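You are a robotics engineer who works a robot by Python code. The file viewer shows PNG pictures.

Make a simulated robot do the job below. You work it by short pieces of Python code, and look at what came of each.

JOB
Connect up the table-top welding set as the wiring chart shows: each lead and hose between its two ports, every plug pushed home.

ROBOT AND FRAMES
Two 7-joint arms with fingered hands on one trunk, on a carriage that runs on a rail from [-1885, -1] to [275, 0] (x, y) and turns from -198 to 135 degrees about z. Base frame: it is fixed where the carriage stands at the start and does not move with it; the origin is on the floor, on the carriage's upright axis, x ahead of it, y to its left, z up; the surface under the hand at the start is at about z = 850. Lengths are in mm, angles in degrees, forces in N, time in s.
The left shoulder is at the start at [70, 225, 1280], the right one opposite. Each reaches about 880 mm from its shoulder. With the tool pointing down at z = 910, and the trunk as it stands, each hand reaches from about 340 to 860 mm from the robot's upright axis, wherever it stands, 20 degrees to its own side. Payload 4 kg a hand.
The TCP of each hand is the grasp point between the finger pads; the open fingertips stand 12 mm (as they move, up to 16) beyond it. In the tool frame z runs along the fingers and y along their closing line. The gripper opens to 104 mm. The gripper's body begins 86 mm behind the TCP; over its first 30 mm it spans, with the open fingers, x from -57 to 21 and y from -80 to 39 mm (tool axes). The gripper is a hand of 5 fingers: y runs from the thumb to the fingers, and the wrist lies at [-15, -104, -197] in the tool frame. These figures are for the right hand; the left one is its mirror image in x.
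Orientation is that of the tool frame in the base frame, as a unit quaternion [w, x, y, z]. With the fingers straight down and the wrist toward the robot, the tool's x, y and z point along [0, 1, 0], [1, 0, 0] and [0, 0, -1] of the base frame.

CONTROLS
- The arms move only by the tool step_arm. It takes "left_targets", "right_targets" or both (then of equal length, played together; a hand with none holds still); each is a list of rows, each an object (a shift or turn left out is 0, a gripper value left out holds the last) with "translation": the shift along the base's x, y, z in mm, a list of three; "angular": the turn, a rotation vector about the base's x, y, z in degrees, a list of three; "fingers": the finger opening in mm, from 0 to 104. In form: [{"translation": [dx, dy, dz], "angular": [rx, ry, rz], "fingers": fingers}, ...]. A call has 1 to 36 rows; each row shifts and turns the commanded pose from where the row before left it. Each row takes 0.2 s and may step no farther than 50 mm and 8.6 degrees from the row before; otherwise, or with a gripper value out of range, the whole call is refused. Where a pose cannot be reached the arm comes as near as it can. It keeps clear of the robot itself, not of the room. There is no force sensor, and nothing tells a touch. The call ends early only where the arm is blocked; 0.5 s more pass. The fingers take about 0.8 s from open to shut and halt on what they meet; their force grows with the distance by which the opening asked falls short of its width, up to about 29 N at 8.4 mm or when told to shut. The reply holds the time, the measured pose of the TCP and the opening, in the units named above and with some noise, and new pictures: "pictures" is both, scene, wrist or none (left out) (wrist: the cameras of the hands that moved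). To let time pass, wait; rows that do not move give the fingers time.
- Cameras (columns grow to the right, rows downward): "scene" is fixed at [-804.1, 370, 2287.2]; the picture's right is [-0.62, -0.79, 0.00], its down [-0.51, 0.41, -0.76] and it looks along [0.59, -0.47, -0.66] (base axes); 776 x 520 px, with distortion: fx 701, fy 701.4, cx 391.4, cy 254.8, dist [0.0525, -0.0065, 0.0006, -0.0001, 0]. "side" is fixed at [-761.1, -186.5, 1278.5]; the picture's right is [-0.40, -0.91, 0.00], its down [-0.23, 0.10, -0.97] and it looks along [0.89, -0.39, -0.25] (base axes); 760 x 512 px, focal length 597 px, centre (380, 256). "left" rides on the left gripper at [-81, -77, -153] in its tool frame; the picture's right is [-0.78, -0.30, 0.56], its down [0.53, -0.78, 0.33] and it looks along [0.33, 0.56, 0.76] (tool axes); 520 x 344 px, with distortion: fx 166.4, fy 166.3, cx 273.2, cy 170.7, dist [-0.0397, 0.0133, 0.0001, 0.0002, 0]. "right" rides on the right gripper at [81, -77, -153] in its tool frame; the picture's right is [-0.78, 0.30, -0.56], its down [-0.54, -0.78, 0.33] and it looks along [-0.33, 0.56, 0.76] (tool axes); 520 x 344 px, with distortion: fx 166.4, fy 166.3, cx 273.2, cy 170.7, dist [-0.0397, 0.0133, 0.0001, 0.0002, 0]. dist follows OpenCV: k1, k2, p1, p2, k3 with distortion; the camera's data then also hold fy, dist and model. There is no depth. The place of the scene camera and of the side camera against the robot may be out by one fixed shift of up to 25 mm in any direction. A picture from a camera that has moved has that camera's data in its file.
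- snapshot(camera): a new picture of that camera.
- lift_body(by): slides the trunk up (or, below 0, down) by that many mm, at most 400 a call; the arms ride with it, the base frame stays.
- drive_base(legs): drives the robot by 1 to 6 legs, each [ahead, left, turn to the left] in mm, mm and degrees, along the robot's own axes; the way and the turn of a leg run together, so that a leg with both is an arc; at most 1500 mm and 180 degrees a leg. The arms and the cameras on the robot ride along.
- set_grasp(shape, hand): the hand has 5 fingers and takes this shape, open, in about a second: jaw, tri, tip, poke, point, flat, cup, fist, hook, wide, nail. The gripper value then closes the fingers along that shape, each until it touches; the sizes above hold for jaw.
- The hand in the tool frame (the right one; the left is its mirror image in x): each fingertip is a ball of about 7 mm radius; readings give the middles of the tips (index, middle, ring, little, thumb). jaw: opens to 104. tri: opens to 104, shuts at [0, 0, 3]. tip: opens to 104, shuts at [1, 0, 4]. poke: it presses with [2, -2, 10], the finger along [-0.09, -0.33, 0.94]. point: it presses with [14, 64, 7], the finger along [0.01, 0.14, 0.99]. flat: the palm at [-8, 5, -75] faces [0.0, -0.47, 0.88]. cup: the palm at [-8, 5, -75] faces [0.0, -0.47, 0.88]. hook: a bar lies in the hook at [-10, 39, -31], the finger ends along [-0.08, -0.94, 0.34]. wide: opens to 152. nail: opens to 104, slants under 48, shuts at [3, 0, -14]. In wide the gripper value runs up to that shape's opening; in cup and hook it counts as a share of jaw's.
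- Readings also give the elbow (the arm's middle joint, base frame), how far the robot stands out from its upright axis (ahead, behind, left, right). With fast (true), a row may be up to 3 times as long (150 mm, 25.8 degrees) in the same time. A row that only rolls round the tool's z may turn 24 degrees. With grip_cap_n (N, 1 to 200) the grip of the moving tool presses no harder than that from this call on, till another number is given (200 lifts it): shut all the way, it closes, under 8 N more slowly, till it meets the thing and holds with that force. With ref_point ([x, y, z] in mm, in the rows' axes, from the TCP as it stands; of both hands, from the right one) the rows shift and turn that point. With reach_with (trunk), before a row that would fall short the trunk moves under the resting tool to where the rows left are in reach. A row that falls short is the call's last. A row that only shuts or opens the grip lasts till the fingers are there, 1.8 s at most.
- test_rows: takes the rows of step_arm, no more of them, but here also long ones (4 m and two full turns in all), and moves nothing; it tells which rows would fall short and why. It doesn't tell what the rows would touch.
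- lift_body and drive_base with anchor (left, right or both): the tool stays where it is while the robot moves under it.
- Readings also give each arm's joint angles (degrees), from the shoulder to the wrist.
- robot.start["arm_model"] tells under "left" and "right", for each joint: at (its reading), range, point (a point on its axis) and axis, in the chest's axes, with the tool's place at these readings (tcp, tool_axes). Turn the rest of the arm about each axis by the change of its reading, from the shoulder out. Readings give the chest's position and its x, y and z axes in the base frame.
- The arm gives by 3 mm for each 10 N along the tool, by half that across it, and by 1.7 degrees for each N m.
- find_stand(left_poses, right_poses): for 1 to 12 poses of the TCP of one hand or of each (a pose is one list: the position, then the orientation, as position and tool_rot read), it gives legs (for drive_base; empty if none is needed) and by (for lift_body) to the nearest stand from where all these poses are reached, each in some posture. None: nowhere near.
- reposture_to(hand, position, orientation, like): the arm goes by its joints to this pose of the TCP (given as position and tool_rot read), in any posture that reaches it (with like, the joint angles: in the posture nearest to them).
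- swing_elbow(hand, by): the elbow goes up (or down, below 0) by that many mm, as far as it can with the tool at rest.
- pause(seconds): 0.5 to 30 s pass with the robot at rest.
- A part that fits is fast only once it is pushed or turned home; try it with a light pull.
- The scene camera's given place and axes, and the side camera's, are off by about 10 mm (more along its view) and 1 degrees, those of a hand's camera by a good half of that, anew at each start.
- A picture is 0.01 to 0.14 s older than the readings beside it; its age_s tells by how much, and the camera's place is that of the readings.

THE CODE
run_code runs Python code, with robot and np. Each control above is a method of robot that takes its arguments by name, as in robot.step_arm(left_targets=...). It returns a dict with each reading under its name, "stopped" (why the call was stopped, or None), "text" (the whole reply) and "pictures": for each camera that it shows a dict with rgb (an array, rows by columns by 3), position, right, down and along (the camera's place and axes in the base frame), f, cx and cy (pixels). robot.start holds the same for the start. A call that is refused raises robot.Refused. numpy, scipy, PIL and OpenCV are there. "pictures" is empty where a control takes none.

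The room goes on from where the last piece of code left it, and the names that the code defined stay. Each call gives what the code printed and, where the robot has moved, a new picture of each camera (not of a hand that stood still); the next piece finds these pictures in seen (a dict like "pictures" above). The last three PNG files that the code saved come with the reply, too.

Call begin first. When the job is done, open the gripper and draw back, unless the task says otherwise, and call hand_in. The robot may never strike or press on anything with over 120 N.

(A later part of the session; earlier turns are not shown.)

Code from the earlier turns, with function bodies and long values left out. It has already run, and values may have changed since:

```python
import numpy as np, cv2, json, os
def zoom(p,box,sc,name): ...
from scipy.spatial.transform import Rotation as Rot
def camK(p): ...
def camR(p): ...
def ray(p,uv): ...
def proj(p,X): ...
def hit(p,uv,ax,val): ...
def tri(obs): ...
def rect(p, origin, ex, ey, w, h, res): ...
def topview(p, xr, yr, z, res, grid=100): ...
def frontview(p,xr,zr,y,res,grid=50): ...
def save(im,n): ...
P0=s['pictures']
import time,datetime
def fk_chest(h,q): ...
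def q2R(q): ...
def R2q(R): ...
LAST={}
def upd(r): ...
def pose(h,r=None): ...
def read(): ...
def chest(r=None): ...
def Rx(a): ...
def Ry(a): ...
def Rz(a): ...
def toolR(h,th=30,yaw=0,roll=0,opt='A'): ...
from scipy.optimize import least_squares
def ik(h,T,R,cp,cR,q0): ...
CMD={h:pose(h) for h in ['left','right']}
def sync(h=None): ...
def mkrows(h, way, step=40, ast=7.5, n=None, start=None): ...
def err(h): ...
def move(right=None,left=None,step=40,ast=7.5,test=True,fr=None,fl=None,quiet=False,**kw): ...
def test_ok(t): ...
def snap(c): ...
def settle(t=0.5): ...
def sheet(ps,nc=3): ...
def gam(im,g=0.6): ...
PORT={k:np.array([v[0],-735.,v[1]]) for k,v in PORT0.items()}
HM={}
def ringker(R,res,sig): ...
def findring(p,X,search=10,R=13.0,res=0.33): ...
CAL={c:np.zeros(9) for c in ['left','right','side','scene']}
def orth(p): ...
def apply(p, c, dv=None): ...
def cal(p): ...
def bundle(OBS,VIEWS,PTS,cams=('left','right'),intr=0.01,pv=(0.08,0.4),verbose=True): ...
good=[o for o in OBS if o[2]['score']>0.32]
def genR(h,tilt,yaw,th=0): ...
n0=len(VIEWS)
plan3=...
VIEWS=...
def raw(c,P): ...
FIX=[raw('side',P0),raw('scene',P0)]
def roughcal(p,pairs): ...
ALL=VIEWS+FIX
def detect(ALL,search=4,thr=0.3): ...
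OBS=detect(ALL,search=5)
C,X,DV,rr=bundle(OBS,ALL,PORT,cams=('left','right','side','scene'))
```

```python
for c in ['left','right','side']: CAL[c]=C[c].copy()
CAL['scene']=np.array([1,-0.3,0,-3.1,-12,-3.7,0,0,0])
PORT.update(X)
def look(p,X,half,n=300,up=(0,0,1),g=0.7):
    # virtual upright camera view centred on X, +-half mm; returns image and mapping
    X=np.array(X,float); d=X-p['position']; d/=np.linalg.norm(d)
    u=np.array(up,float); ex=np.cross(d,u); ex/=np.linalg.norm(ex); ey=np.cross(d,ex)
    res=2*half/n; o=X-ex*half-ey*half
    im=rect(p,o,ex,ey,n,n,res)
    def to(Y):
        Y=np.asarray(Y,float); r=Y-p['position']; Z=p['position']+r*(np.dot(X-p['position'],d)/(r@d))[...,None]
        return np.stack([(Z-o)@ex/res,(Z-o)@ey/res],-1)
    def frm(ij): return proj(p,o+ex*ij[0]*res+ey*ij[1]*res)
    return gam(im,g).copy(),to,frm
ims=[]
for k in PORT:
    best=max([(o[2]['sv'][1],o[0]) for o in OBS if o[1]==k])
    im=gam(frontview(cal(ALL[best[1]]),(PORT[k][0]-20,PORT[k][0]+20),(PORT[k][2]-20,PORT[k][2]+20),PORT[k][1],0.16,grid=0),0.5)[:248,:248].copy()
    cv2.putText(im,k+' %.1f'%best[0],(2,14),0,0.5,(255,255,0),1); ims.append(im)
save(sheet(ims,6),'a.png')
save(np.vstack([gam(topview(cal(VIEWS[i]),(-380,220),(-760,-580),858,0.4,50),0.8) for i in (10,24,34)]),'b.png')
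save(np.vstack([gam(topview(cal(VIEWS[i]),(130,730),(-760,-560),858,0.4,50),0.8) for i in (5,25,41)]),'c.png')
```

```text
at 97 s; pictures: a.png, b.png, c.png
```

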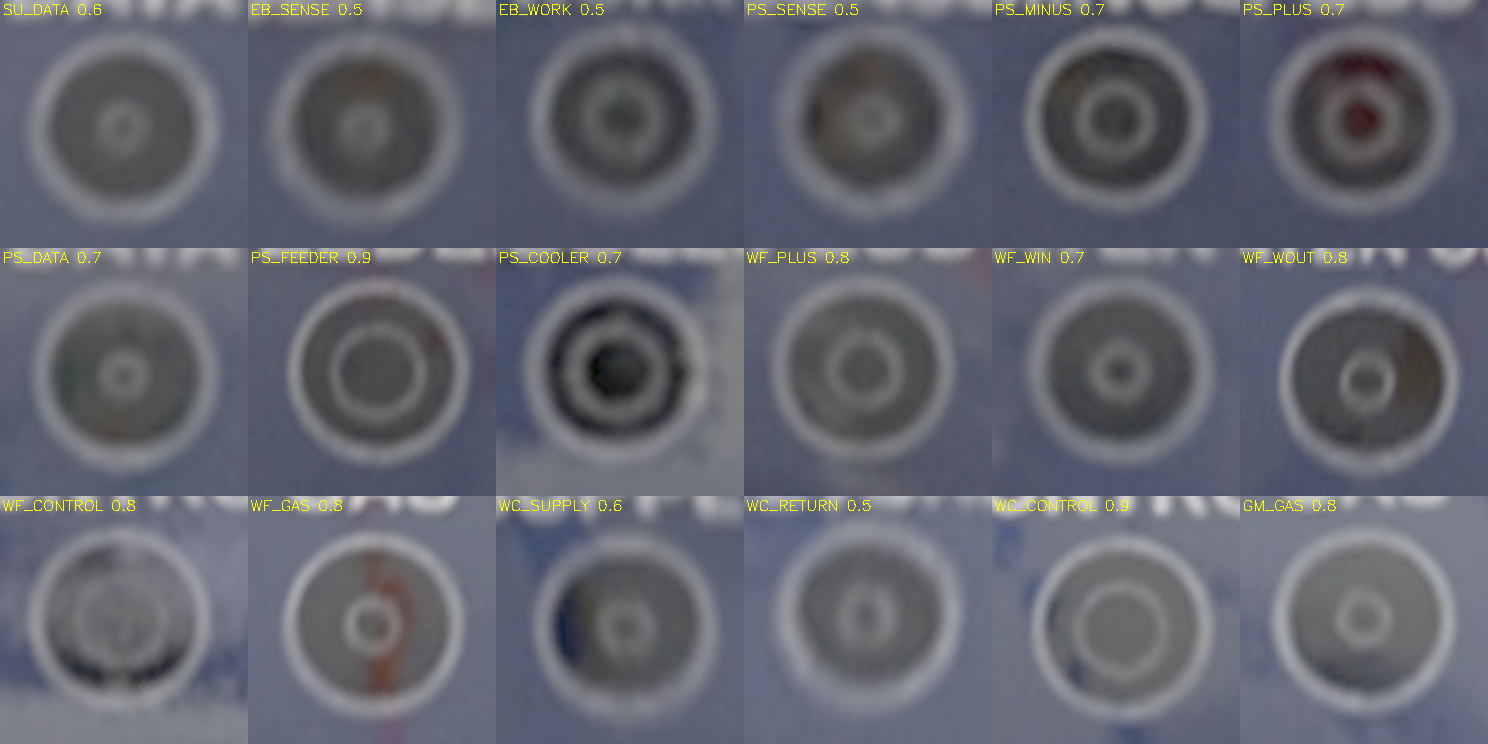

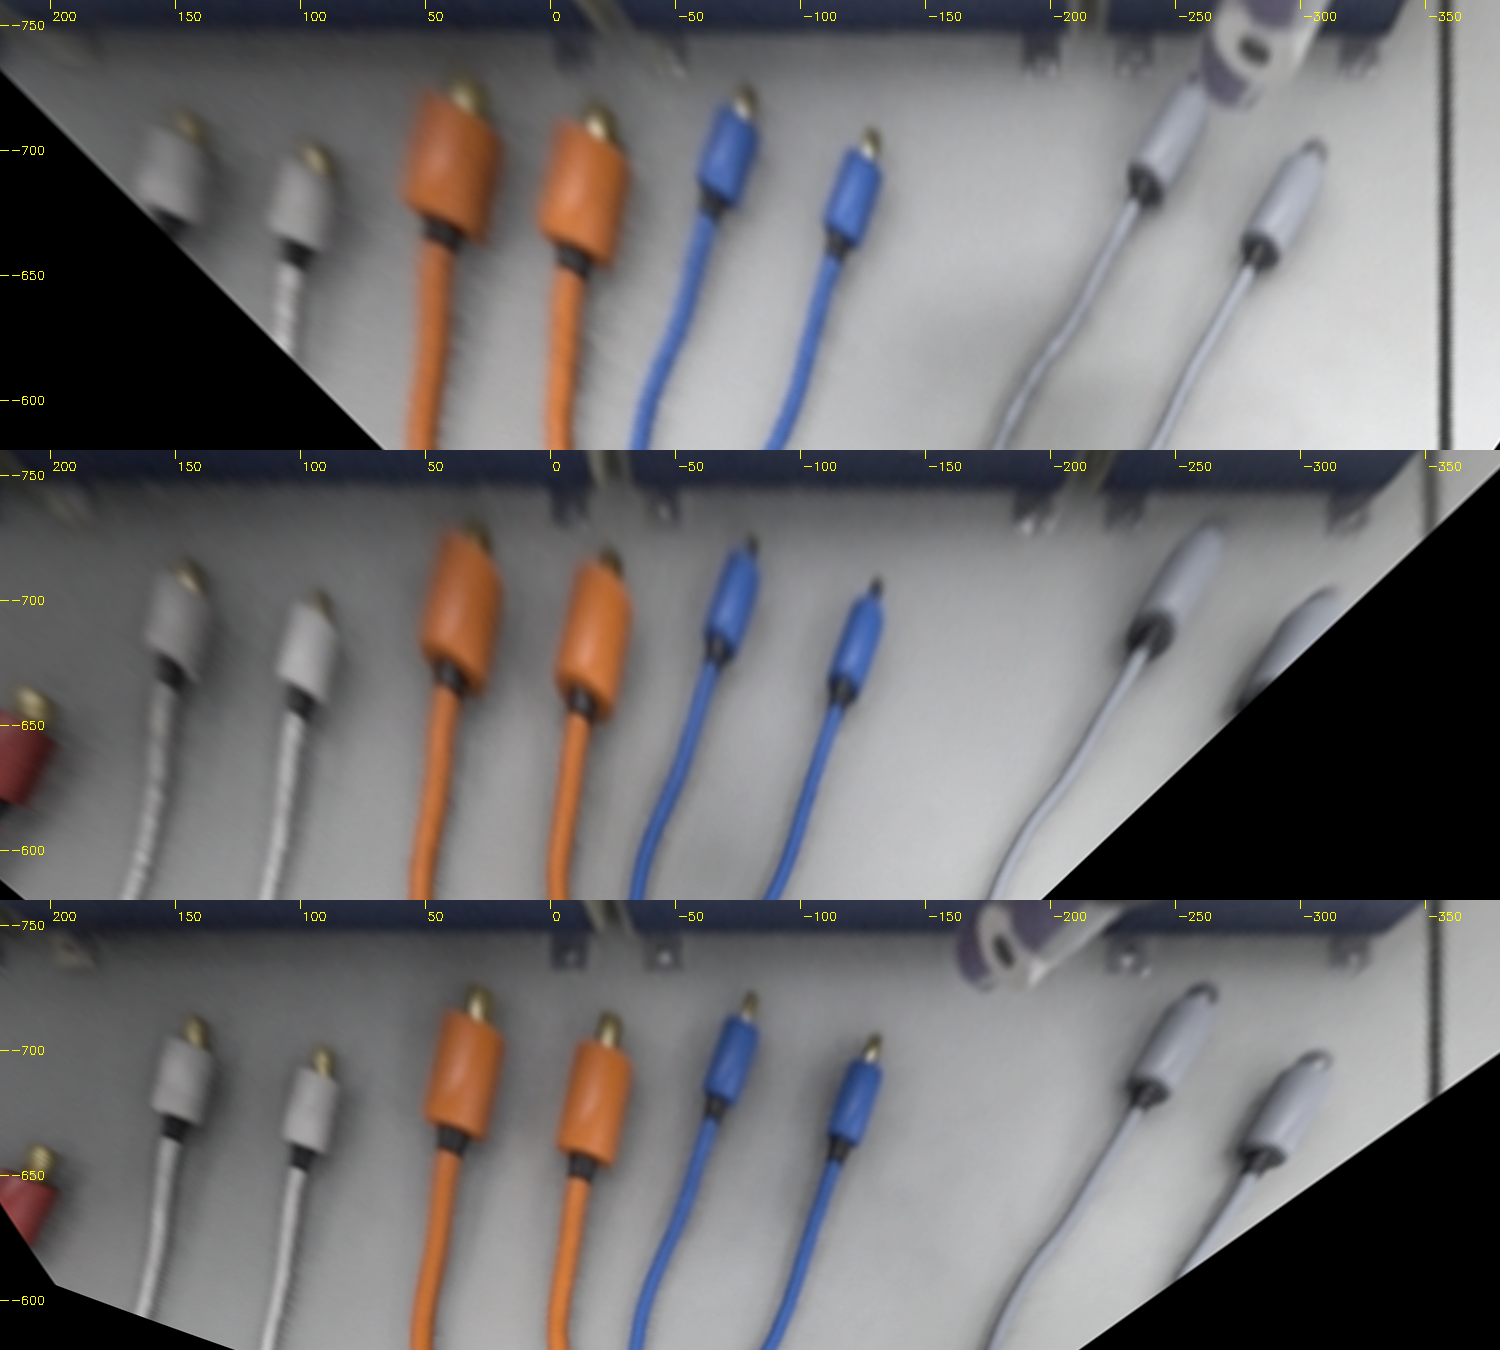

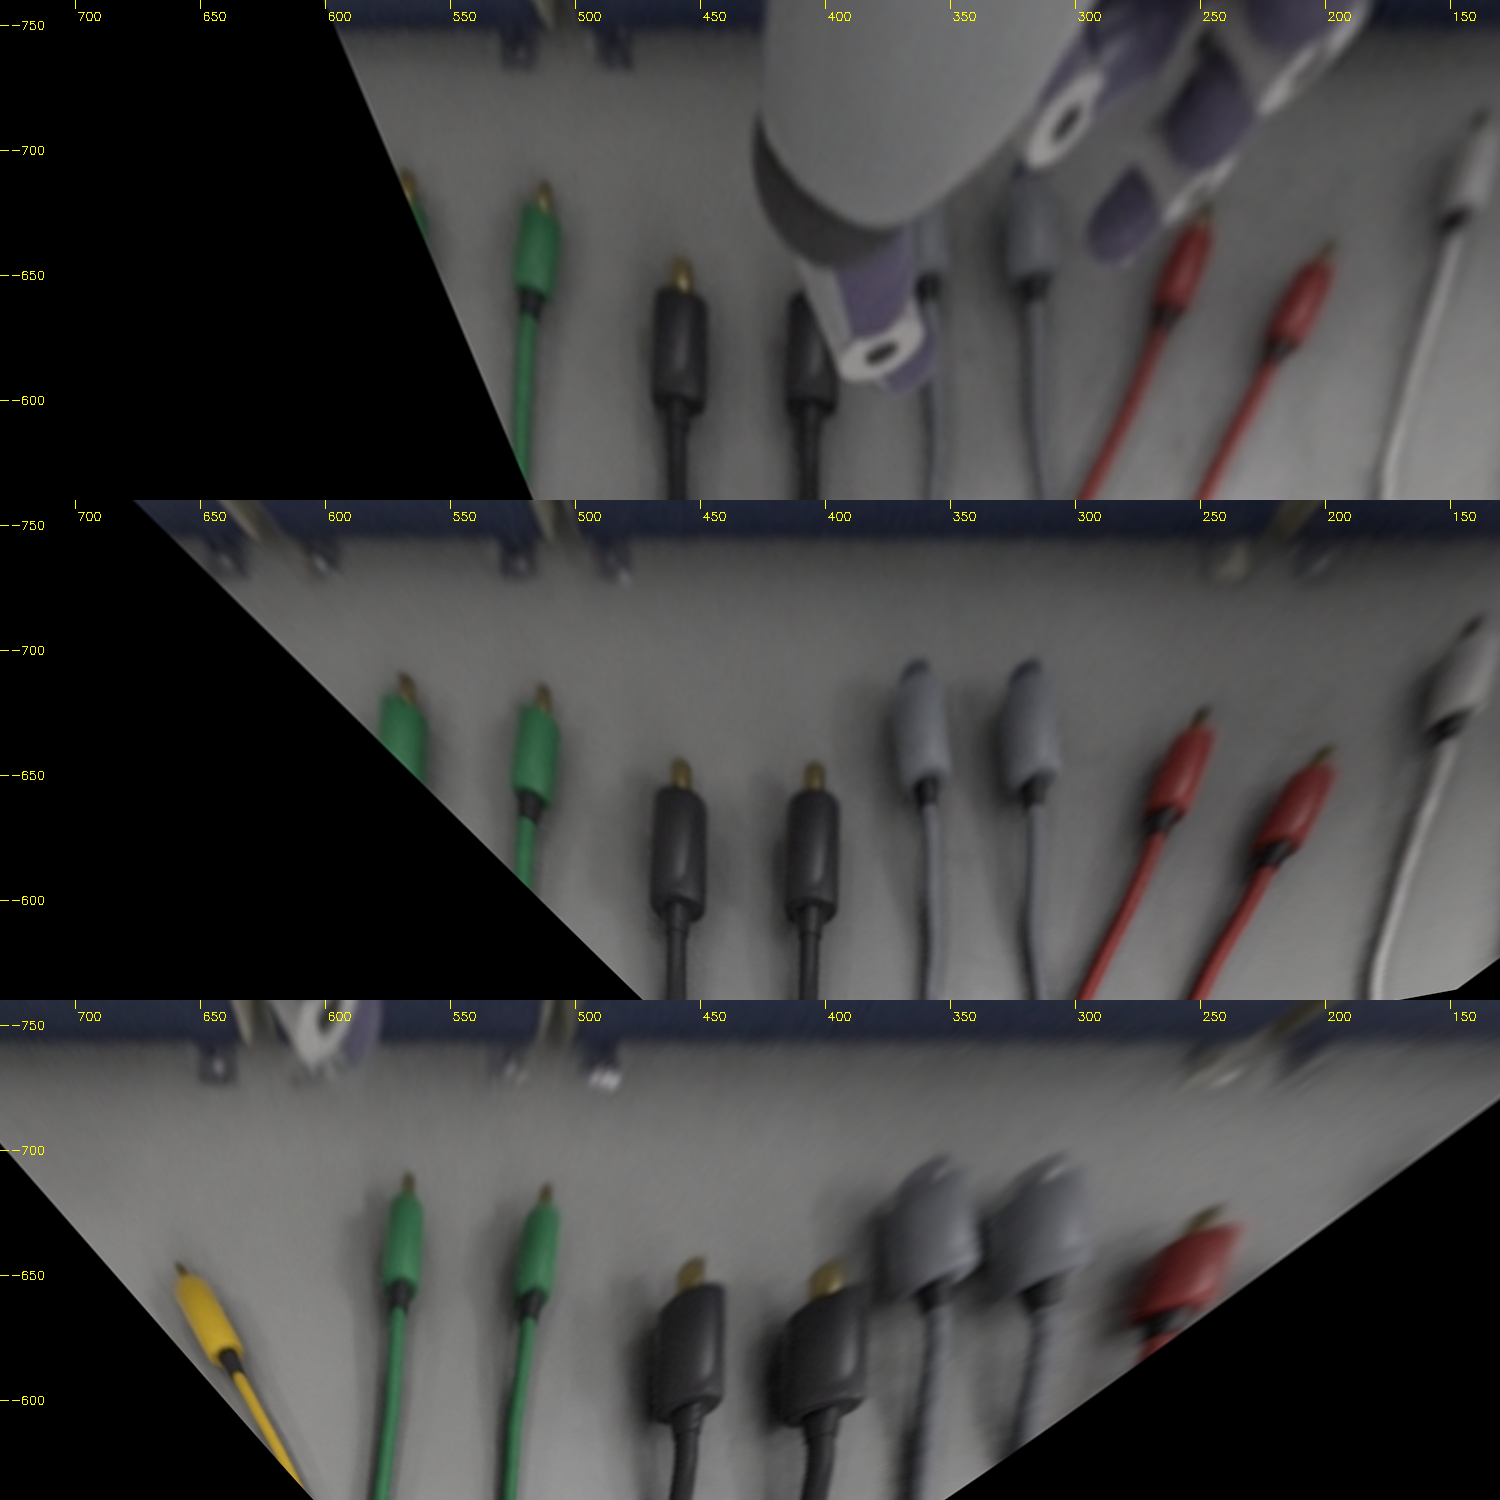

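```python
from scipy.ndimage import map_coordinates, gaussian_filter
# dims: rb, lb, rp, lp, rs, ls
DIM={'blue':[7,32,2.7,12,4.2,10],'red':[7,32,2.7,12,4.2,10],'green':[7,32,2.7,12,4.2,10],'orange':[10.5,44,4.5,13,5.5,10],'black':[10.5,44,4.5,13,5.5,10],
     'grey':[8.5,36,6,10,4,10],'white':[6.5,32,2,12,3.5,10],'yellow':[6,30,2,10,3,10]}
def unit(v): v=np.asarray(v,float); return v/np.linalg.norm(v)
def axis(yaw,pitch=0): return Rz(yaw)@np.array([0,-np.cos(np.radians(pitch)),np.sin(np.radians(pitch))])
def ypof(a): return np.degrees(np.arctan2(a[0],-a[1])),np.degrees(np.arcsin(a[2]))
def plug_pts(cpos,F,a,d):
    rb,lb,rp,lp,rs,ls=d
    w=cpos-F; wa=w@a; wp=w-wa*a; D=np.linalg.norm(wp); e1=wp/D; e2=np.cross(a,e1)
    P=[];N=[];L=[]
    def side(r,s0,s1,n,lab):
        ph=np.arccos(min(r/D,1))
        for sg in(1,-1):
            nn=e1*np.cos(ph)+sg*e2*np.sin(ph); ss=np.linspace(s0,s1,n)
            P.append(F+ss[:,None]*a+r*nn);N.append(np.tile(nn,(n,1)));L.append(np.full(n,lab))
    def cap(r,s0,sg,n,lab):
        ph=np.linspace(-1.25,1.25,n); facing=(wa-s0)*sg>0
        rad=(np.cos(ph)[:,None]*e1*(-1 if facing else 1)+np.sin(ph)[:,None]*e2)
        Q=F+s0*a+r*rad; tg=np.cross(a,rad); nn=np.cross(tg,Q-cpos); nn/=np.linalg.norm(nn,axis=1)[:,None]
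        nn*=np.sign(nn@a*sg+1e-9)[:,None]
        P.append(Q);N.append(nn);L.append(np.full(n,lab))
    side(rb,-lb+2,-2,14,0); cap(rb,0,1,9,1); cap(rb,-lb,-1,9,2)
    side(rp,1.5,max(lp-rp,2),5,3)
    c=F+(lp-rp)*a; v=unit(cpos-c); t=unit(a-(a@v)*v); u=np.cross(v,t); ph=np.linspace(-1.2,1.2,5)
    nn=np.cos(ph)[:,None]*t+np.sin(ph)[:,None]*u; P.append(c+rp*nn);N.append(nn);L.append(np.full(5,4))
    side(rs,-lb-ls+2,-lb-2,4,5)
    return np.vstack(P),np.vstack(N),np.concatenate(L)
def visible(cpos,P,L,F,a,d,occ=()):
    rb,lb,rp,lp,rs,ls=d
    v=cpos-P; v/=np.linalg.norm(v,axis=1)[:,None]
    t=np.arange(1,70,1.5); Q=P[:,None]+v[:,None]*t[None,:,None]-F
    sA=Q@a; rr=np.linalg.norm(Q-sA[...,None]*a,axis=2)
    inb=((sA<0)&(sA>-lb)&(rr<rb+0.7)).any(1); inp=((sA>0)&(sA<lp)&(rr<rp+1)).any(1); ins=((sA<-lb)&(sA>-lb-40)&(rr<rs+1)).any(1)
    ok=np.where(L<=2,~(inp|ins),~inb)
    for c,r in occ:
        w=c-P; tt=np.clip((w*v).sum(1),0,np.linalg.norm(cpos-P,axis=1)); ok&=np.linalg.norm(w-v*tt[:,None],axis=1)>r
    return ok
def feat(p):
    if 'ft' not in p:
        im=np.sqrt(p['rgb'].astype(np.float32)+4); g=im.mean(2,keepdims=True)
        p['ft']=gaussian_filter(np.concatenate([g,1.6*(im-g)],2),(0.5,0.5,0))
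    return p['ft']
def edge_obs(p,F,a,d,rng,occ=()):
    P,N,L=plug_pts(p['position'],F,a,d); ok=visible(p['position'],P,L,F,a,d,occ)
    uv=proj(p,P); n=proj(p,P+0.2*N)-uv; H,W=p['rgb'].shape[:2]
    ok&=np.isfinite(uv).all(1); uv=np.nan_to_num(uv); n=np.nan_to_num(n,nan=1)
    # image normal from tangent
    tg=np.cross(N,P-p['position']); tg/=np.linalg.norm(tg,axis=1)[:,None]; t2=np.nan_to_num(proj(p,P+0.2*tg)-uv,nan=1); n2=np.c_[-t2[:,1],t2[:,0]]; n2/=np.linalg.norm(n2,axis=1)[:,None]+1e-12
    n=n2*np.sign((n2*n).sum(1))[:,None]
    ok&=(uv[:,0]>3)&(uv[:,0]<W-4)&(uv[:,1]>3)&(uv[:,1]<H-4)
    if p.get('cam') in HM and not p.get('nomask'): ok&=HM[p['cam']][np.clip(uv[:,1].astype(int),0,H-1),np.clip(uv[:,0].astype(int),0,W-1)]==0
    ts=np.arange(-rng-0.5,rng+0.51,0.25); S=uv[:,None]+n[:,None]*ts[None,:,None]; ft=feat(p)
    V=np.stack([map_coordinates(ft[...,c],[S[...,1],S[...,0]],order=1,mode='nearest') for c in range(ft.shape[2])],-1)
    G=np.linalg.norm(V[:,4:]-V[:,:-4],axis=2); tc=ts[2:-2]
    Gw=G*np.exp(-0.5*(tc/(rng*0.9))**2); j=Gw.argmax(1); ii=np.arange(len(P))
    for _ in range(3):
        j=np.clip(j,1,len(tc)-2); j=j+(G[ii,j+1]>G[ii,j]).astype(int)-(G[ii,j-1]>np.maximum(G[ii,j],G[ii,j+1])).astype(int)
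    ok&=(j>0)&(j<len(tc)-1); j=np.clip(j,1,len(tc)-2)
    den=G[ii,j-1]-2*G[ii,j]+G[ii,j+1]; off=tc[j]+0.25*np.clip(0.5*(G[ii,j-1]-G[ii,j+1])/np.where(den<0,den,-1),-1,1)
    w=np.clip(G[ii,j]/0.7,0,1)*ok*(G[ii,j]>0.15)
    return uv+n*off[:,None],n,w,L
def fitplug(views,F,a,d,free_d=False,rngs=(4,3,2,1.5,1.5),prior=(15,15,15,25,25),occ=(),zfix=None):
    F0=np.array(F,float); y0,p0=ypof(a); x=np.r_[F0,y0,p0,d]; x0=x.copy()
    sd=np.r_[prior,([2,5,1.5,4,1.5,0.01] if free_d else [1e-3]*6)]
    nf=11 if free_d else 5
    for rng in rngs:
        E=[edge_obs(p,x[:3],axis(x[3],x[4]),x[5:],rng,occ) for p in views]
        def res(z):
            xx=np.r_[z,x[nf:]]; out=[]
            for p,(t,n,w,L) in zip(views,E):
                P,_,_=plug_pts(p['position'],xx[:3],axis(xx[3],xx[4]),xx[5:]); out.append(np.nan_to_num(((proj(p,P)-t)*n).sum(1))*w/0.4)
            out.append((z-x0[:nf])/sd[:nf])
            if zfix is not None: out.append([(xx[2]-zfix[0])/zfix[1]])
            return np.concatenate(out)
        o=least_squares(res,x[:nf],loss='cauchy',f_scale=max(1.0,rng/1.5),max_nfev=12); x[:nf]=o.x
    cov=np.linalg.inv(o.jac.T@o.jac); nn=sum((e[2]>0.3).sum() for e in E)
    return dict(F=x[:3].copy(),a=axis(x[3],x[4]),yp=x[3:5].copy(),d=x[5:].copy(),sd=np.sqrt(np.diag(cov)),n=int(nn),rms=float(np.sqrt((o.fun**2).sum()/max(nn,1))*0.4))
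def overlay(p,F,a,d,half=40,n=300,occ=(),ctr=None,g=0.7,marks=()):
    im,to,_=look(p,F-a*d[1]*0.35 if ctr is None else ctr,half,n,g=g)
    P,N,L=plug_pts(p['position'],F,a,d); ok=visible(p['position'],P,L,F,a,d,occ)
    for (i,j),o in zip(to(P),ok):
        if o: cv2.circle(im,(int(round(i*4)),int(round(j*4))),4,(0,255,255),-1,shift=2)
    for M in marks:
        i,j=to(np.array(M)); cv2.drawMarker(im,(int(round(i)),int(round(j))),(255,0,255),cv2.MARKER_CROSS,9,1)
    return im
INIT={'grey2R':('grey',(-301,-691),-30),'grey2L':('grey',(-257,-717),-30),'blueR':('blue',(-126,-694),-17),'blueL':('blue',(-77,-711),-17),'orangeR':('orange',(-22,-702),-10),'orangeL':('orange',(31,-713),-10),
'whiteR':('white',(92,-690),-9),'whiteL':('white',(144,-702),-10),'redR':('red',(204,-650),-28),'redL':('red',(253,-666),-22),'grey1R':('grey',(319,-686),2),'grey1L':('grey',(363,-686),3),
'blackR':('black',(404,-643),0),'blackL':('black',(457,-644),-2),'greenR':('green',(513,-675),-9),'greenL':('green',(568,-679),-5),'yellowL':('yellow',(654,-646),29),'yellowR':('yellow',(608,-672),29)}
CV=[cal(p) for p in VIEWS]
def goodviews(X,n=6,maxd=330):
    o=[]
    for p in CV:
        uv=proj(p,X); dd=np.linalg.norm(p['position']-X)
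        if np.isfinite(uv).all() and 25<uv[0]<495 and 25<uv[1]<320 and not HM[p['cam']][int(uv[1]),int(uv[0])] and dd<maxd: o.append((dd,len(o),p))
    return [p for _,_,p in sorted(o)[:n]]
PL={};ims=[];t0=time.time()
for k,(c,xy,yw) in INIT.items():
    d=DIM[c]; F=np.array([*xy,850+d[0]]); vs=goodviews(F-axis(yw)*15)
    if not vs: print(k,'no views'); continue
    f=fitplug(vs,F,axis(yw),d,free_d=True,prior=(5,5,3,8,3)); PL[k]=f
    print(k,len(vs),f['F'],f['yp'],f['d'],f['n'],round(f['rms'],2))
    ims.append(overlay(vs[0],f['F'],f['a'],f['d'],n=250))
print(time.time()-t0); save(sheet(ims,6),'a.png')
```

```text
grey2R 6 [-301.5 -692.4  855.7] [-29.6   1.8] [ 9.3 34.   4.  11.5  7.4 10. ] 291 0.54
grey2L 6 [-255.7 -712.2  862.7] [-31.    3.9] [ 7.3 35.5  4.8  5.9  4.5 10. ] 264 0.52
blueR 6 [-126.3 -690.5  859.1] [-18.8   0.5] [ 7.  27.3  2.3 14.8  4.2 10. ] 333 0.41
blueL 6 [ -77.2 -706.7  859.4] [-18.4   0.3] [ 7.  27.1  2.5 15.1  4.3 10. ] 354 0.43
orangeR 6 [ -23.9 -693.9  861.7] [-11.7   0.1] [10.3 38.5  4.  17.3  5.2 10. ] 346 0.57
code20:14: RuntimeWarning: invalid value encountered in arccos
  ph=np.arccos(min(r/D,1))
orangeL 6 [  27.4 -705.1  861.4] [-11.3  -0.4] [10.4 38.5  4.1 17.5  5.1 10. ] 343 0.49
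whiteR 6 [  91.1 -688.3  858.3] [-12.8   0.1] [ 6.5 27.3  1.7 12.9  3.4 10. ] 347 0.49
whiteL 6 [ 141.8 -699.6  858.9] [-12.7  -3.1] [ 6.2 28.5  1.8 13.3  1.9 10. ] 337 0.5
redR 6 [ 206.1 -646.5  858.9] [-26.8   0. ] [ 7.1 27.3  2.6 15.3  4.7 10. ] 340 0.56
redL 6 [ 253.6 -661.1  859.1] [-20.3  -0.1] [ 7.  26.7  2.6 15.3  4.7 10. ] 340 0.62
grey1R 6 [ 320.8 -683.6  860.5] [ 4.2 -0.6] [ 9.4 36.8  8.1  7.3  4.2 10. ] 255 0.45
grey1L 6 [ 364.  -680.6  863.1] [ 5.9 -0.1] [ 9.4 32.3  4.6  8.9  4.2 10. ] 245 0.4
blackR 6 [ 404.  -641.9  863.6] [-1.  -0.8] [10.3 47.8  4.3  8.6  5.2 10. ] 162 0.54
blackL 6 [ 455.2 -644.   860.1] [-2.6 -3.4] [ 9.9 44.   4.4  9.3 10.  10. ] 202 0.61
greenR 6 [ 513.3 -670.5  858. ] [-7.6  1.1] [ 7.  27.   2.7 14.1  5.1 10. ] 331 0.59
greenL 6 [ 567.3 -675.4  857.5] [-4.2 -0.4] [ 7.1 27.6  2.8 15.   4.5 10. ] 350 0.54
yellowL 2 [ 652.8 -642.9  857. ] [28.4 -1.3] [ 6.7 26.3  1.5 13.3  3.3 10. ] 114 0.43
yellowR 5 [ 603.4 -674.8  842.5] [26.9  0.8] [ 1.1 29.9  3.3 10.   1.5 10. ] 70 0.56
59.36333703994751
at 97 s; pictures: a.png
```

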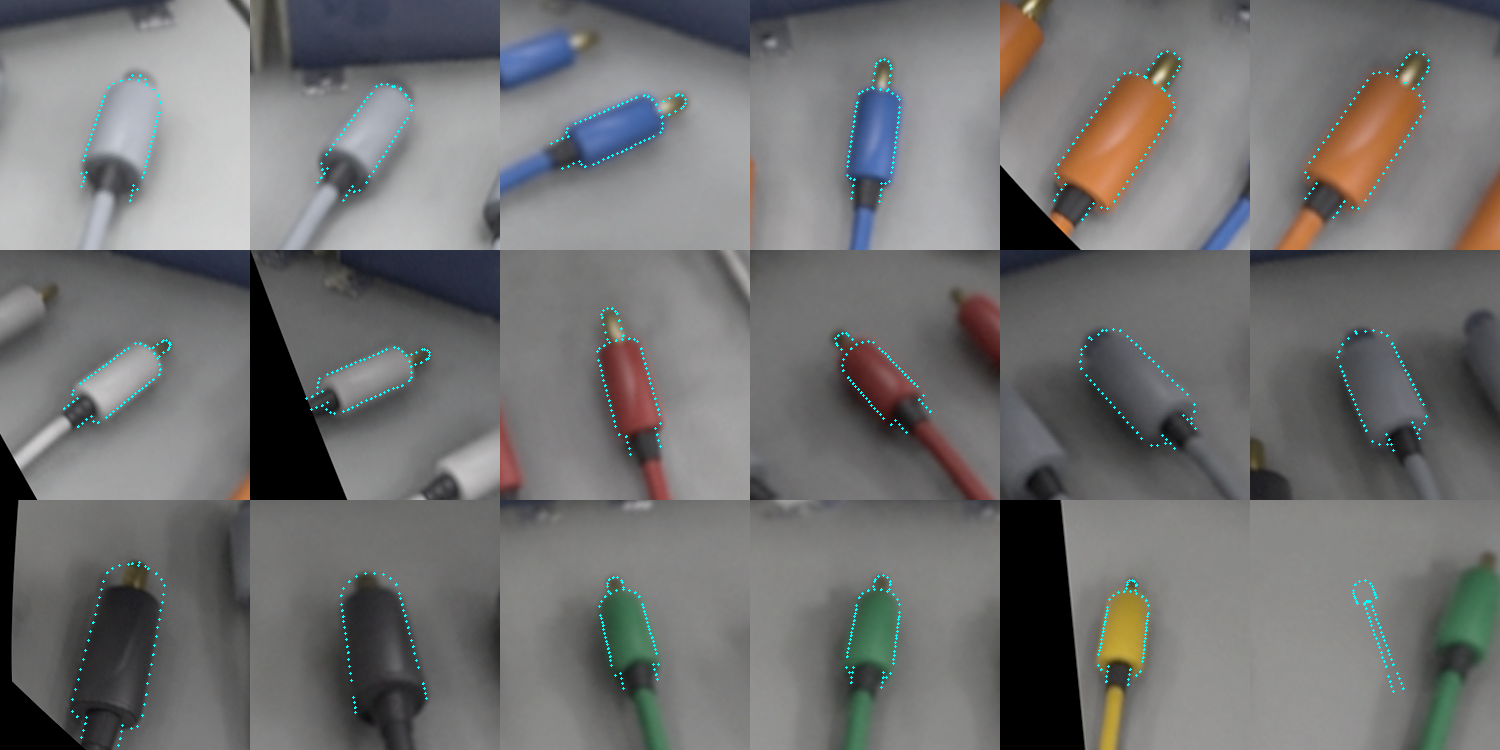

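```python
DIM.update({'blue':[7,27.3,2.6,15,4.3,10],'red':[7,27.3,2.6,15,4.3,10],'green':[7,27.3,2.6,15,4.3,10],'orange':[10.3,38.5,4.1,17.5,5.2,10],'black':[10.3,38.5,4.1,17.5,5.2,10],'white':[6.5,27.3,1.8,13,3.4,10],'yellow':[6.6,26.3,1.6,13,3.3,10]})
move(right=[((-220,-600,1030),None),((-330,-480,1130),Rz(-34)@Ry(16)@toolR('right',40))],left=[((480,-620,1030),None),((400,-560,1080),toolR('left',25,10))],fr=14)
settle()
p=cal(snap('side')); T,R=pose('right')
d=unit(T-p['position']); print(d,R[:,1])
ex=R@np.array([-np.cos(np.radians(40)),0,np.sin(np.radians(40))]); ey=np.cross(R[:,1],ex)
if ey[2]>0: ey=-ey
im=gam(rect(p,T-ex*200-ey*220,ex,ey,1000,900,0.3)).copy()
for a in range(-200,100,10):
    i=int((a+200)/0.3); cv2.line(im,(i,0),(i,900),(255,255,0) if a==0 else (0,200,200),1) if a in(0,10,20,30) else None
cv2.line(im,(0,int(220/.3)),(1000,int(220/.3)),(255,255,0),1)
save(im,'a.png'); print(LAST['right_fingertips'])
```

```text
right [-331.9 -482.9 1129. ] err [-1.9 -2.9 -1. ] [ 0.1 -0.3  0. ] w 14.8 q [ 59.9  74.4 -50.  132.   60.8 -75.5 -20.8]
left [ 398.1 -560.6 1080.3] err [-1.9 -0.6  0.3] [ 0.1 -0.  -0.4] w 39.0 q [ 59.6  79.  -57.3  94.1 113.  -58.9 -81.1]
[ 0.8 -0.5 -0.3] [ 0.8 -0.5 -0.3]
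[[0.8, 14.4, 4.0], [-8.4, -4.2, -47.2], [-25.2, -6.0, -55.1], [-35.7, -8.1, -62.0], [0.2, -14.1, 3.8]]
at 100 s; pictures: scene, right, left, side, a.png
```

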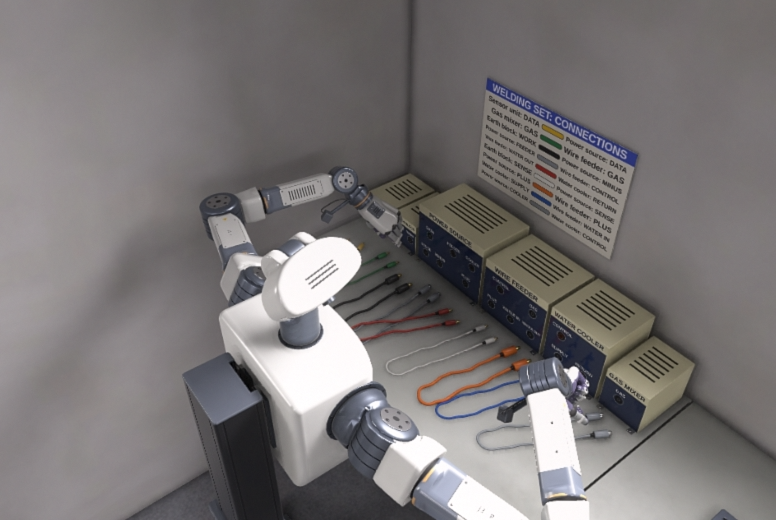

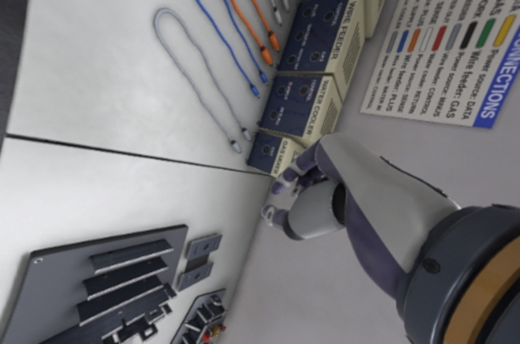

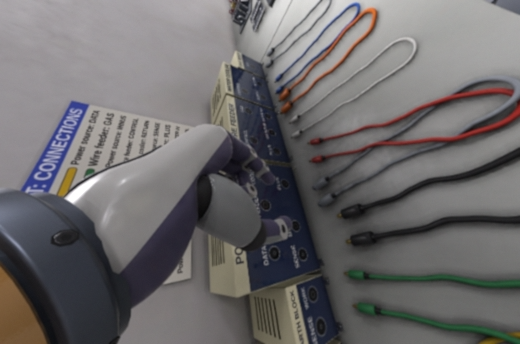

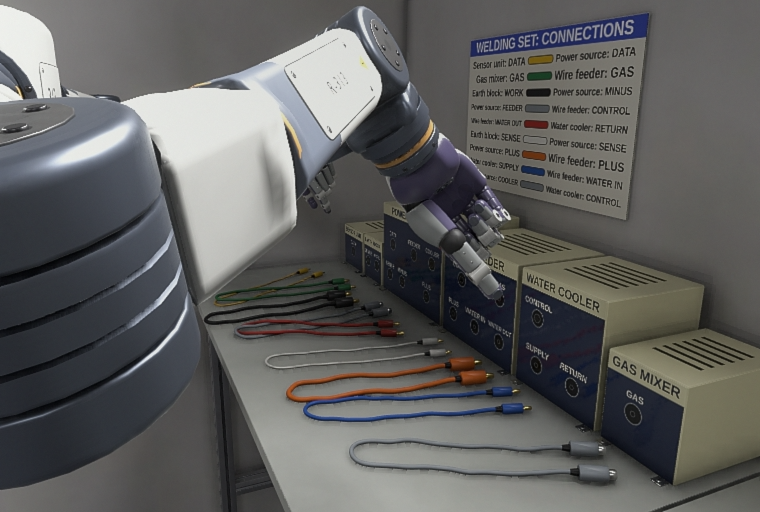

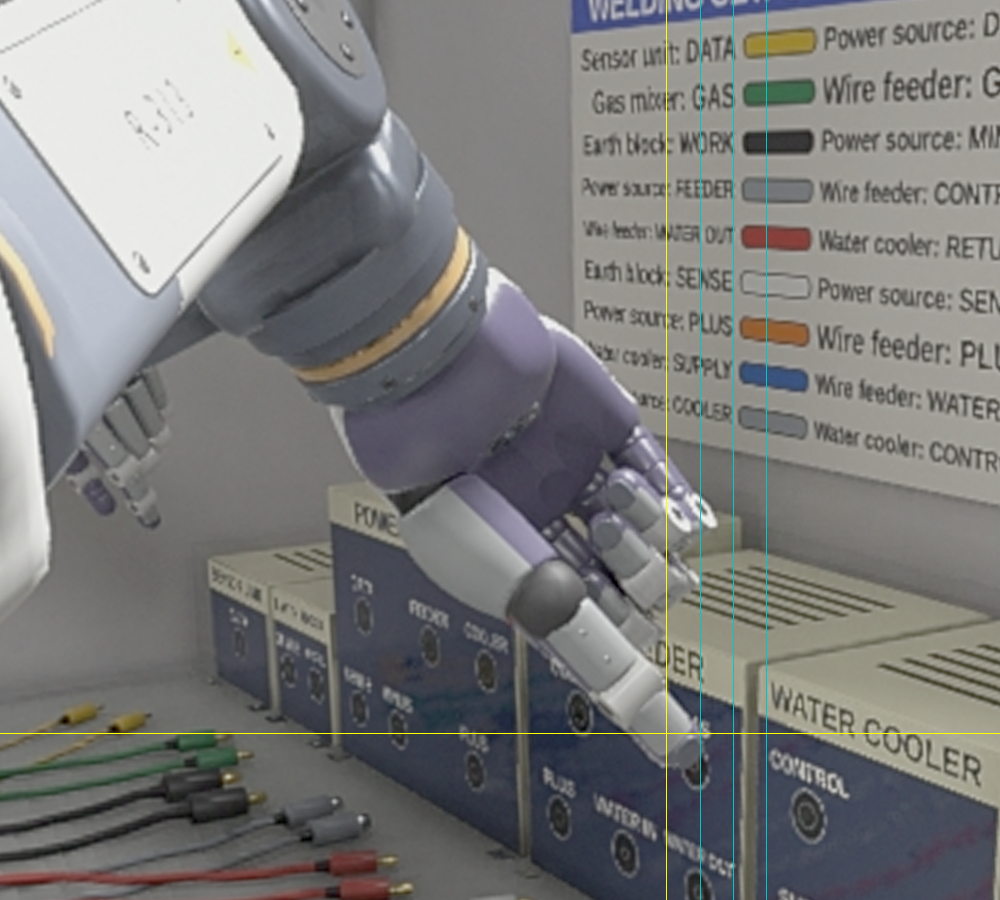

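```python
pr=cal(snap('right')); pl=cal(snap('left'))
save(np.vstack([gam(topview(pr,(-900,300),(-980,-280),851,1.0,50),0.9)]),'a.png')
save(np.hstack([gam(topview(p,(380,900),(-820,-280),851,0.8,50),0.7) for p in (cal(raw('right',P0)),CV[23])]),'b.png')
```

```text
at 100 s; pictures: a.png, b.png
```

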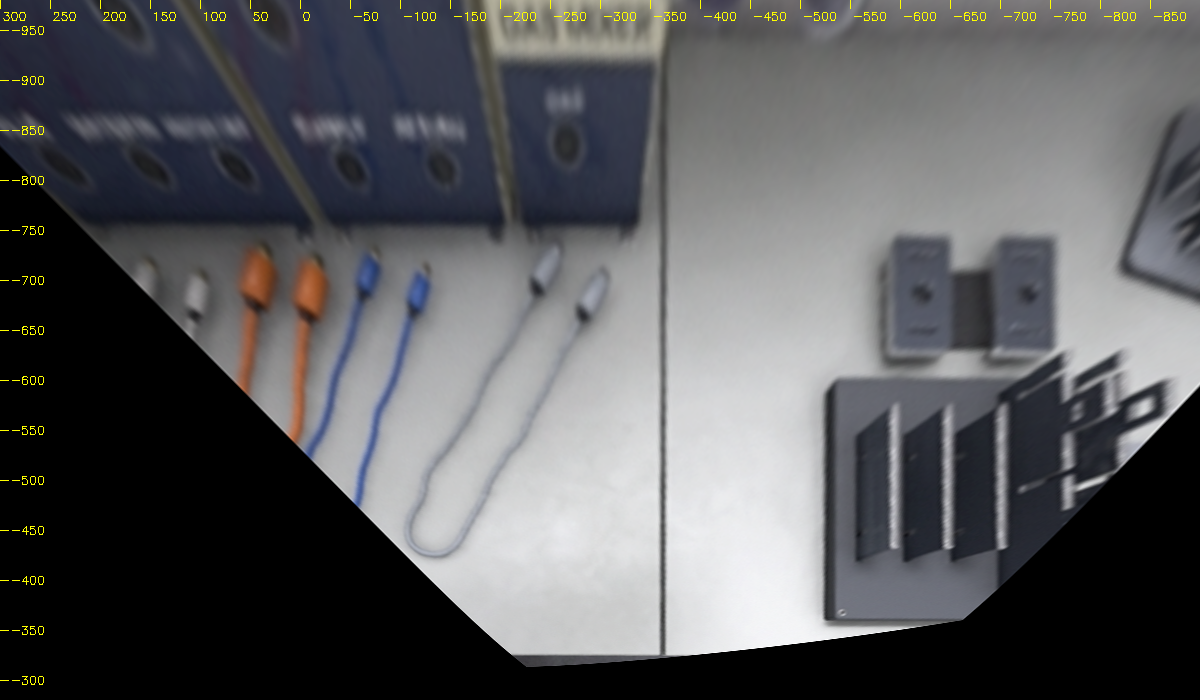

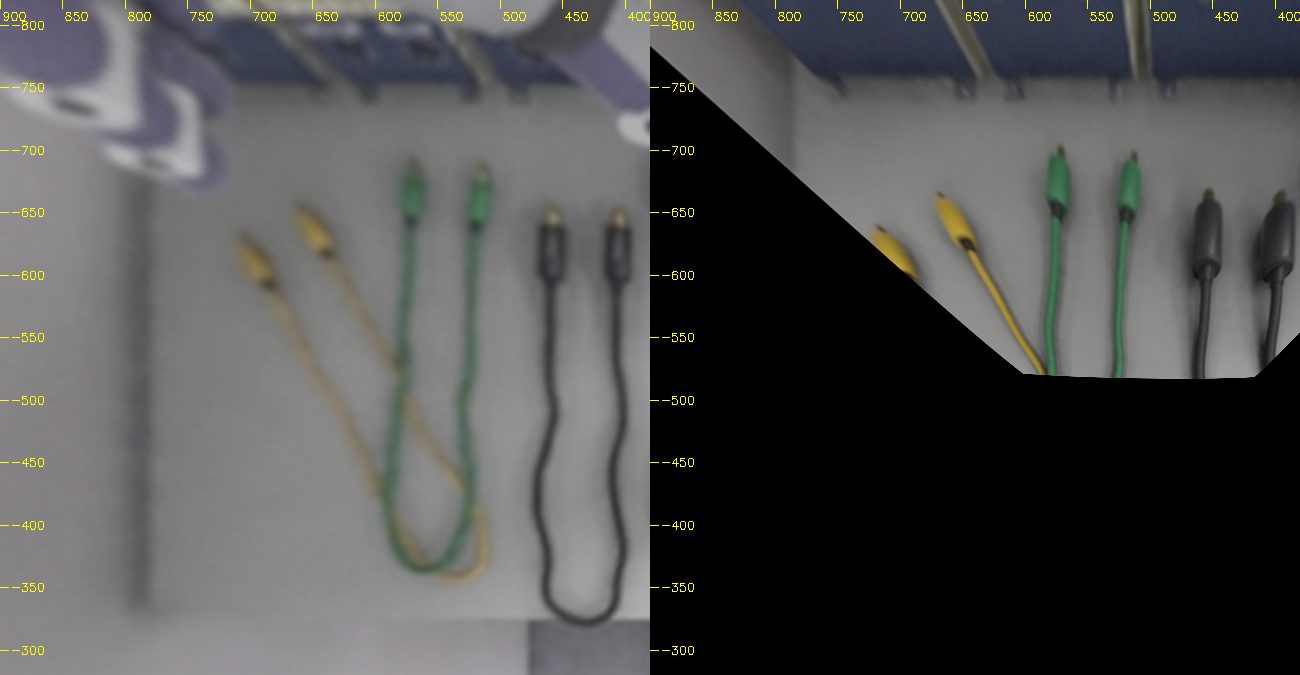

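```python
PL['yellowR']=PL.pop('yellowL')
for k in PORT:
    PORT[k][1]=-750.4
PORT['SU_DATA']=np.array([697.,-750.4,896.0]); PORT['EB_SENSE']=np.array([592.8,-750.4,896.1]); PORT['EB_WORK'][0]=538.3
ps=FIX[0]
for it in range(4):
    q=cal(ps); E=[];RG=[]
    for k in ['blueR','blueL','orangeR','orangeL','whiteR','redR','redL','greenR','greenL','yellowR']:
        f=PL[k]; t,n,w,L=edge_obs(q,f['F'],f['a'],f['d'],2 if it<2 else 1.5); E.append((plug_pts(q['position'],f['F'],f['a'],f['d'])[0],t,n,w))
    for k in PORT:
        f=findring(q,PORT[k],search=4)
        if f and f['score']>0.3: RG.append((PORT[k],f['uv']))
    def res(c):
        qq=apply(ps,np.r_[c,0,0,0])
        return np.concatenate([((proj(qq,P)-t)*n).sum(1)*w/0.8 for P,t,n,w in E]+[(proj(qq,X)-uv)/0.15 for X,uv in RG]+[c/np.array([1,1,1,20,20,20])])
    o=least_squares(res,CAL['side'][:6],loss='cauchy'); CAL['side'][:6]=o.x; print(np.round(o.x,2),len(RG),np.round(np.sqrt((o.fun**2).mean()),2))
q=cal(ps)
ims=[]
for k in ['grey2R','grey2L']:
    f=PL[k]
    for p in [q]+goodviews(f['F'],3): ims.append(look(p,f['F']-f['a']*12,40,370)[0])
save(sheet(ims,4),'a.png')
save(sheet([overlay(q,PL[k]['F'],PL[k]['a'],PL[k]['d']) for k in ['blueR','orangeR','whiteR','redR','greenR']],5),'b.png')
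```

```text
[ -0.4   0.2  -0.1  -4.  -17.   -4.2] 7 0.76
[ -0.4   0.2  -0.   -3.6 -17.4  -4.2] 7 0.72
[ -0.4   0.2  -0.1  -3.5 -17.3  -4. ] 7 0.64
[ -0.4   0.2  -0.   -3.5 -17.4  -4. ] 7 0.64
at 100 s; pictures: a.png, b.png
```

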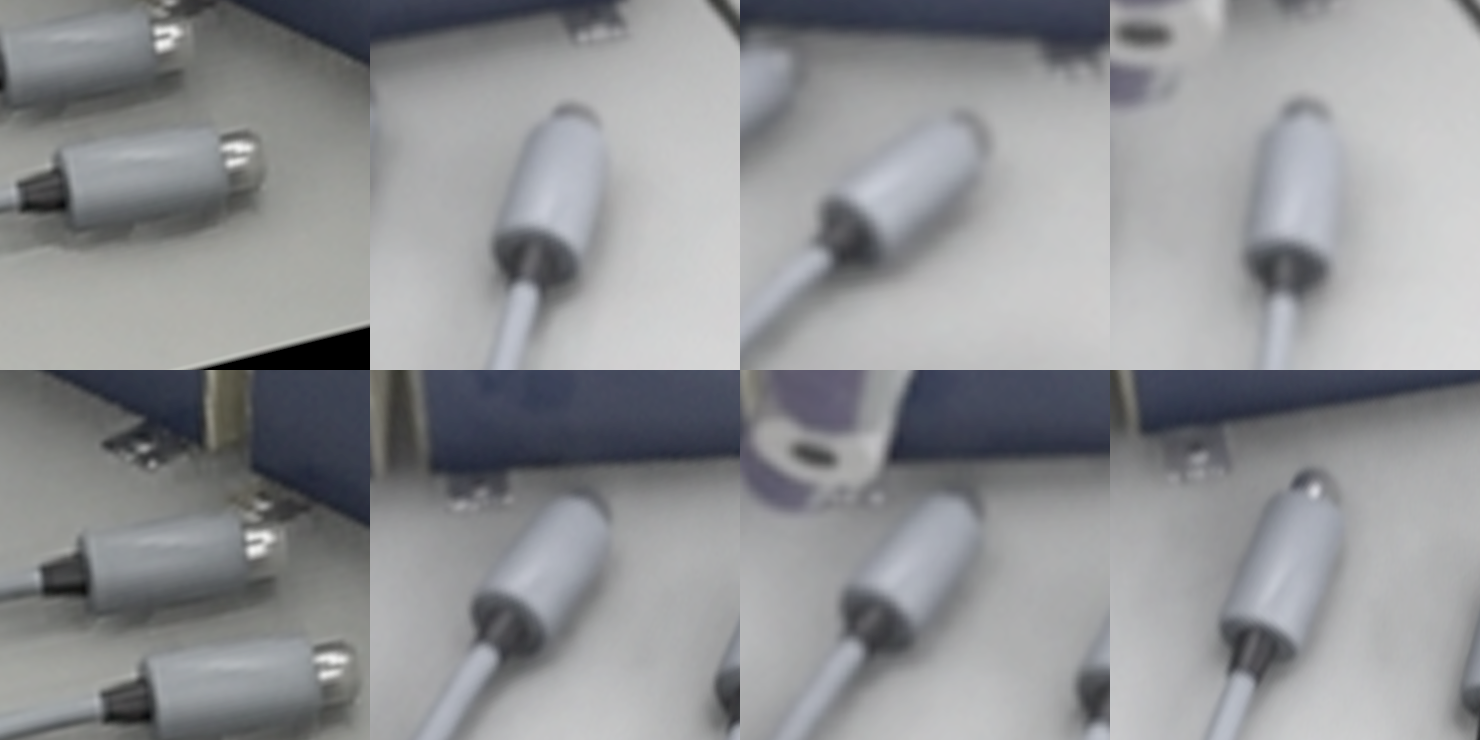

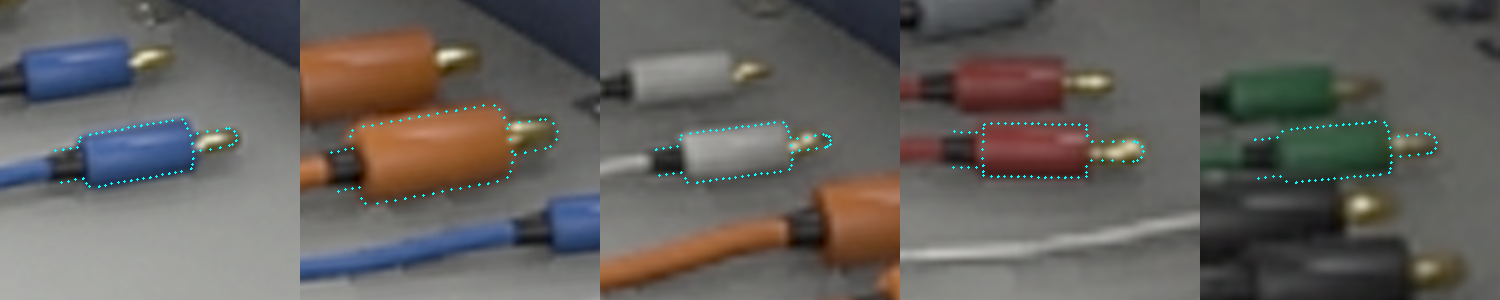

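```python
DIM['grey']=[9,33.5,6,11,4.3,10]
qs=cal(FIX[0]); ims=[]
for k,F,yw in [('grey2R',(-300,-688,860),-30),('grey2L',(-256,-714,860),-30),('grey1R',(320,-683,860),4),('grey1L',(364,-682,860),4),('blackR',(404,-636,861.4),-1),('blackL',(456,-638,861.4),-1)]:
    c=k[:-1].rstrip('12'); F=np.array(F,float); vs=goodviews(F-axis(yw)*15,5)+([qs] if k[:5]=='grey2' else [])
    f=fitplug(vs,F,axis(yw),DIM[c],rngs=(2.5,2,1.5),prior=(3,3,0.5,5,1)); PL[k]=f
    print(k,f['F'],f['yp'],f['n'],round(f['rms'],2)); ims+=[overlay(p,f['F'],f['a'],f['d'],n=250) for p in (vs[0],vs[1],vs[-1])]
save(sheet(ims,6),'a.png')
ZT=851.0
BOX=[(-330,-222,985),(-212,-27,1045),(-17,210,1045),(220,500,1068),(510,622,968),(632,762,968)]
def clear_pt(X):
    d={'table':X[2]-ZT if X[1]<-320 else np.hypot(max(X[2]-ZT,0),X[1]+320),'wall':797-X[0],'back':X[1]+930}
    d['box']=min(np.linalg.norm([max(a-X[0],0,X[0]-b),max(X[1]+750.4,0),max(X[2]-t,0)]) if not(a<X[0]<b and X[1]<-750.4 and X[2]<t) else X[1]+750.4 for a,b,t in BOX)
    d['fixture']=np.linalg.norm([max(X[0]+520,0),max(X[1]+355,0,-750-X[1]),max(X[2]-960,0)])
    return d
SPH={'cam':((86,-82,-160),27),'stalk':((40,-80,-168),15),'wrist':((-15,-104,-197),58),'cuff':((-15,-62,-140),42),'palm':((-20,-15,-95),36),'lilk':((-48,33,-46),8),'ringk':((-31,36,-37),9),'midk':((-11,38,-32),9),'idxk':((8,42,-45),11),'mcp':((-46,38,-85),12),'thb':((10,-45,-65),15)}
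def clearance(h,T,R):
    out=[]
    for n,(c,r) in SPH.items():
        c=np.array(c,float)*[1 if h=='right' else -1,1,1]
        for k,v in clear_pt(T+R@c).items(): out.append((round(v-r,1),n,k))
    return sorted(out)
_move=move
def move(right=None,left=None,margin=3,**kw):
    for h,w in(('right',right),('left',left)):
        if w is None: continue
        T0,R0=CMD[h]
        for T,R in ([w] if isinstance(w,tuple) else w):
            T=np.array(T,float); R=R0 if R is None else R; rv=Rot.from_matrix(R@R0.T).as_rotvec(); c0=clearance(h,T0,R0)[0][0]
            for a in np.linspace(0,1,9)[1:]:
                c=clearance(h,T0+(T-T0)*a,Rot.from_rotvec(rv*a).as_matrix()@R0)[0]
                if c[0]<min(margin,c0-0.01): raise RuntimeError(f'clearance {h} {c} at {T0+(T-T0)*a}')
            T0,R0=T,R
    return _move(right=right,left=left,**kw)
print(clearance('right',np.array([0,-732,896.]),toolR('right',45))[:4]); print(clearance('right',np.array([-290,-670,862.]),toolR('right',45,-30))[:4])
```

```text
grey2R [-300.2 -688.7  858.9] [-29.2  -1.8] 287 0.56
grey2L [-254.6 -714.9  858.8] [-29.2  -0.1] 249 0.6
grey1R [ 320.6 -680.   861.4] [4.2 0.3] 223 0.5
grey1L [ 363.4 -679.6  861.4] [5.4 0.5] 231 0.46
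blackR [ 404.3 -631.1  863.7] [-1.3  0.3] 232 0.6
blackL [ 455.4 -635.5  860. ] [-1.5  0.2] 232 0.47
[(np.float64(9.0), 'lilk', 'box'), (np.float64(13.6), 'ringk', 'box'), (np.float64(24.2), 'midk', 'box'), (np.float64(34.0), 'mcp', 'box')]
[(np.float64(26.2), 'idxk', 'table'), (np.float64(32.4), 'midk', 'table'), (np.float64(34.9), 'thb', 'table'), (np.float64(36.3), 'cam', 'table')]
at 100 s; pictures: a.png
```

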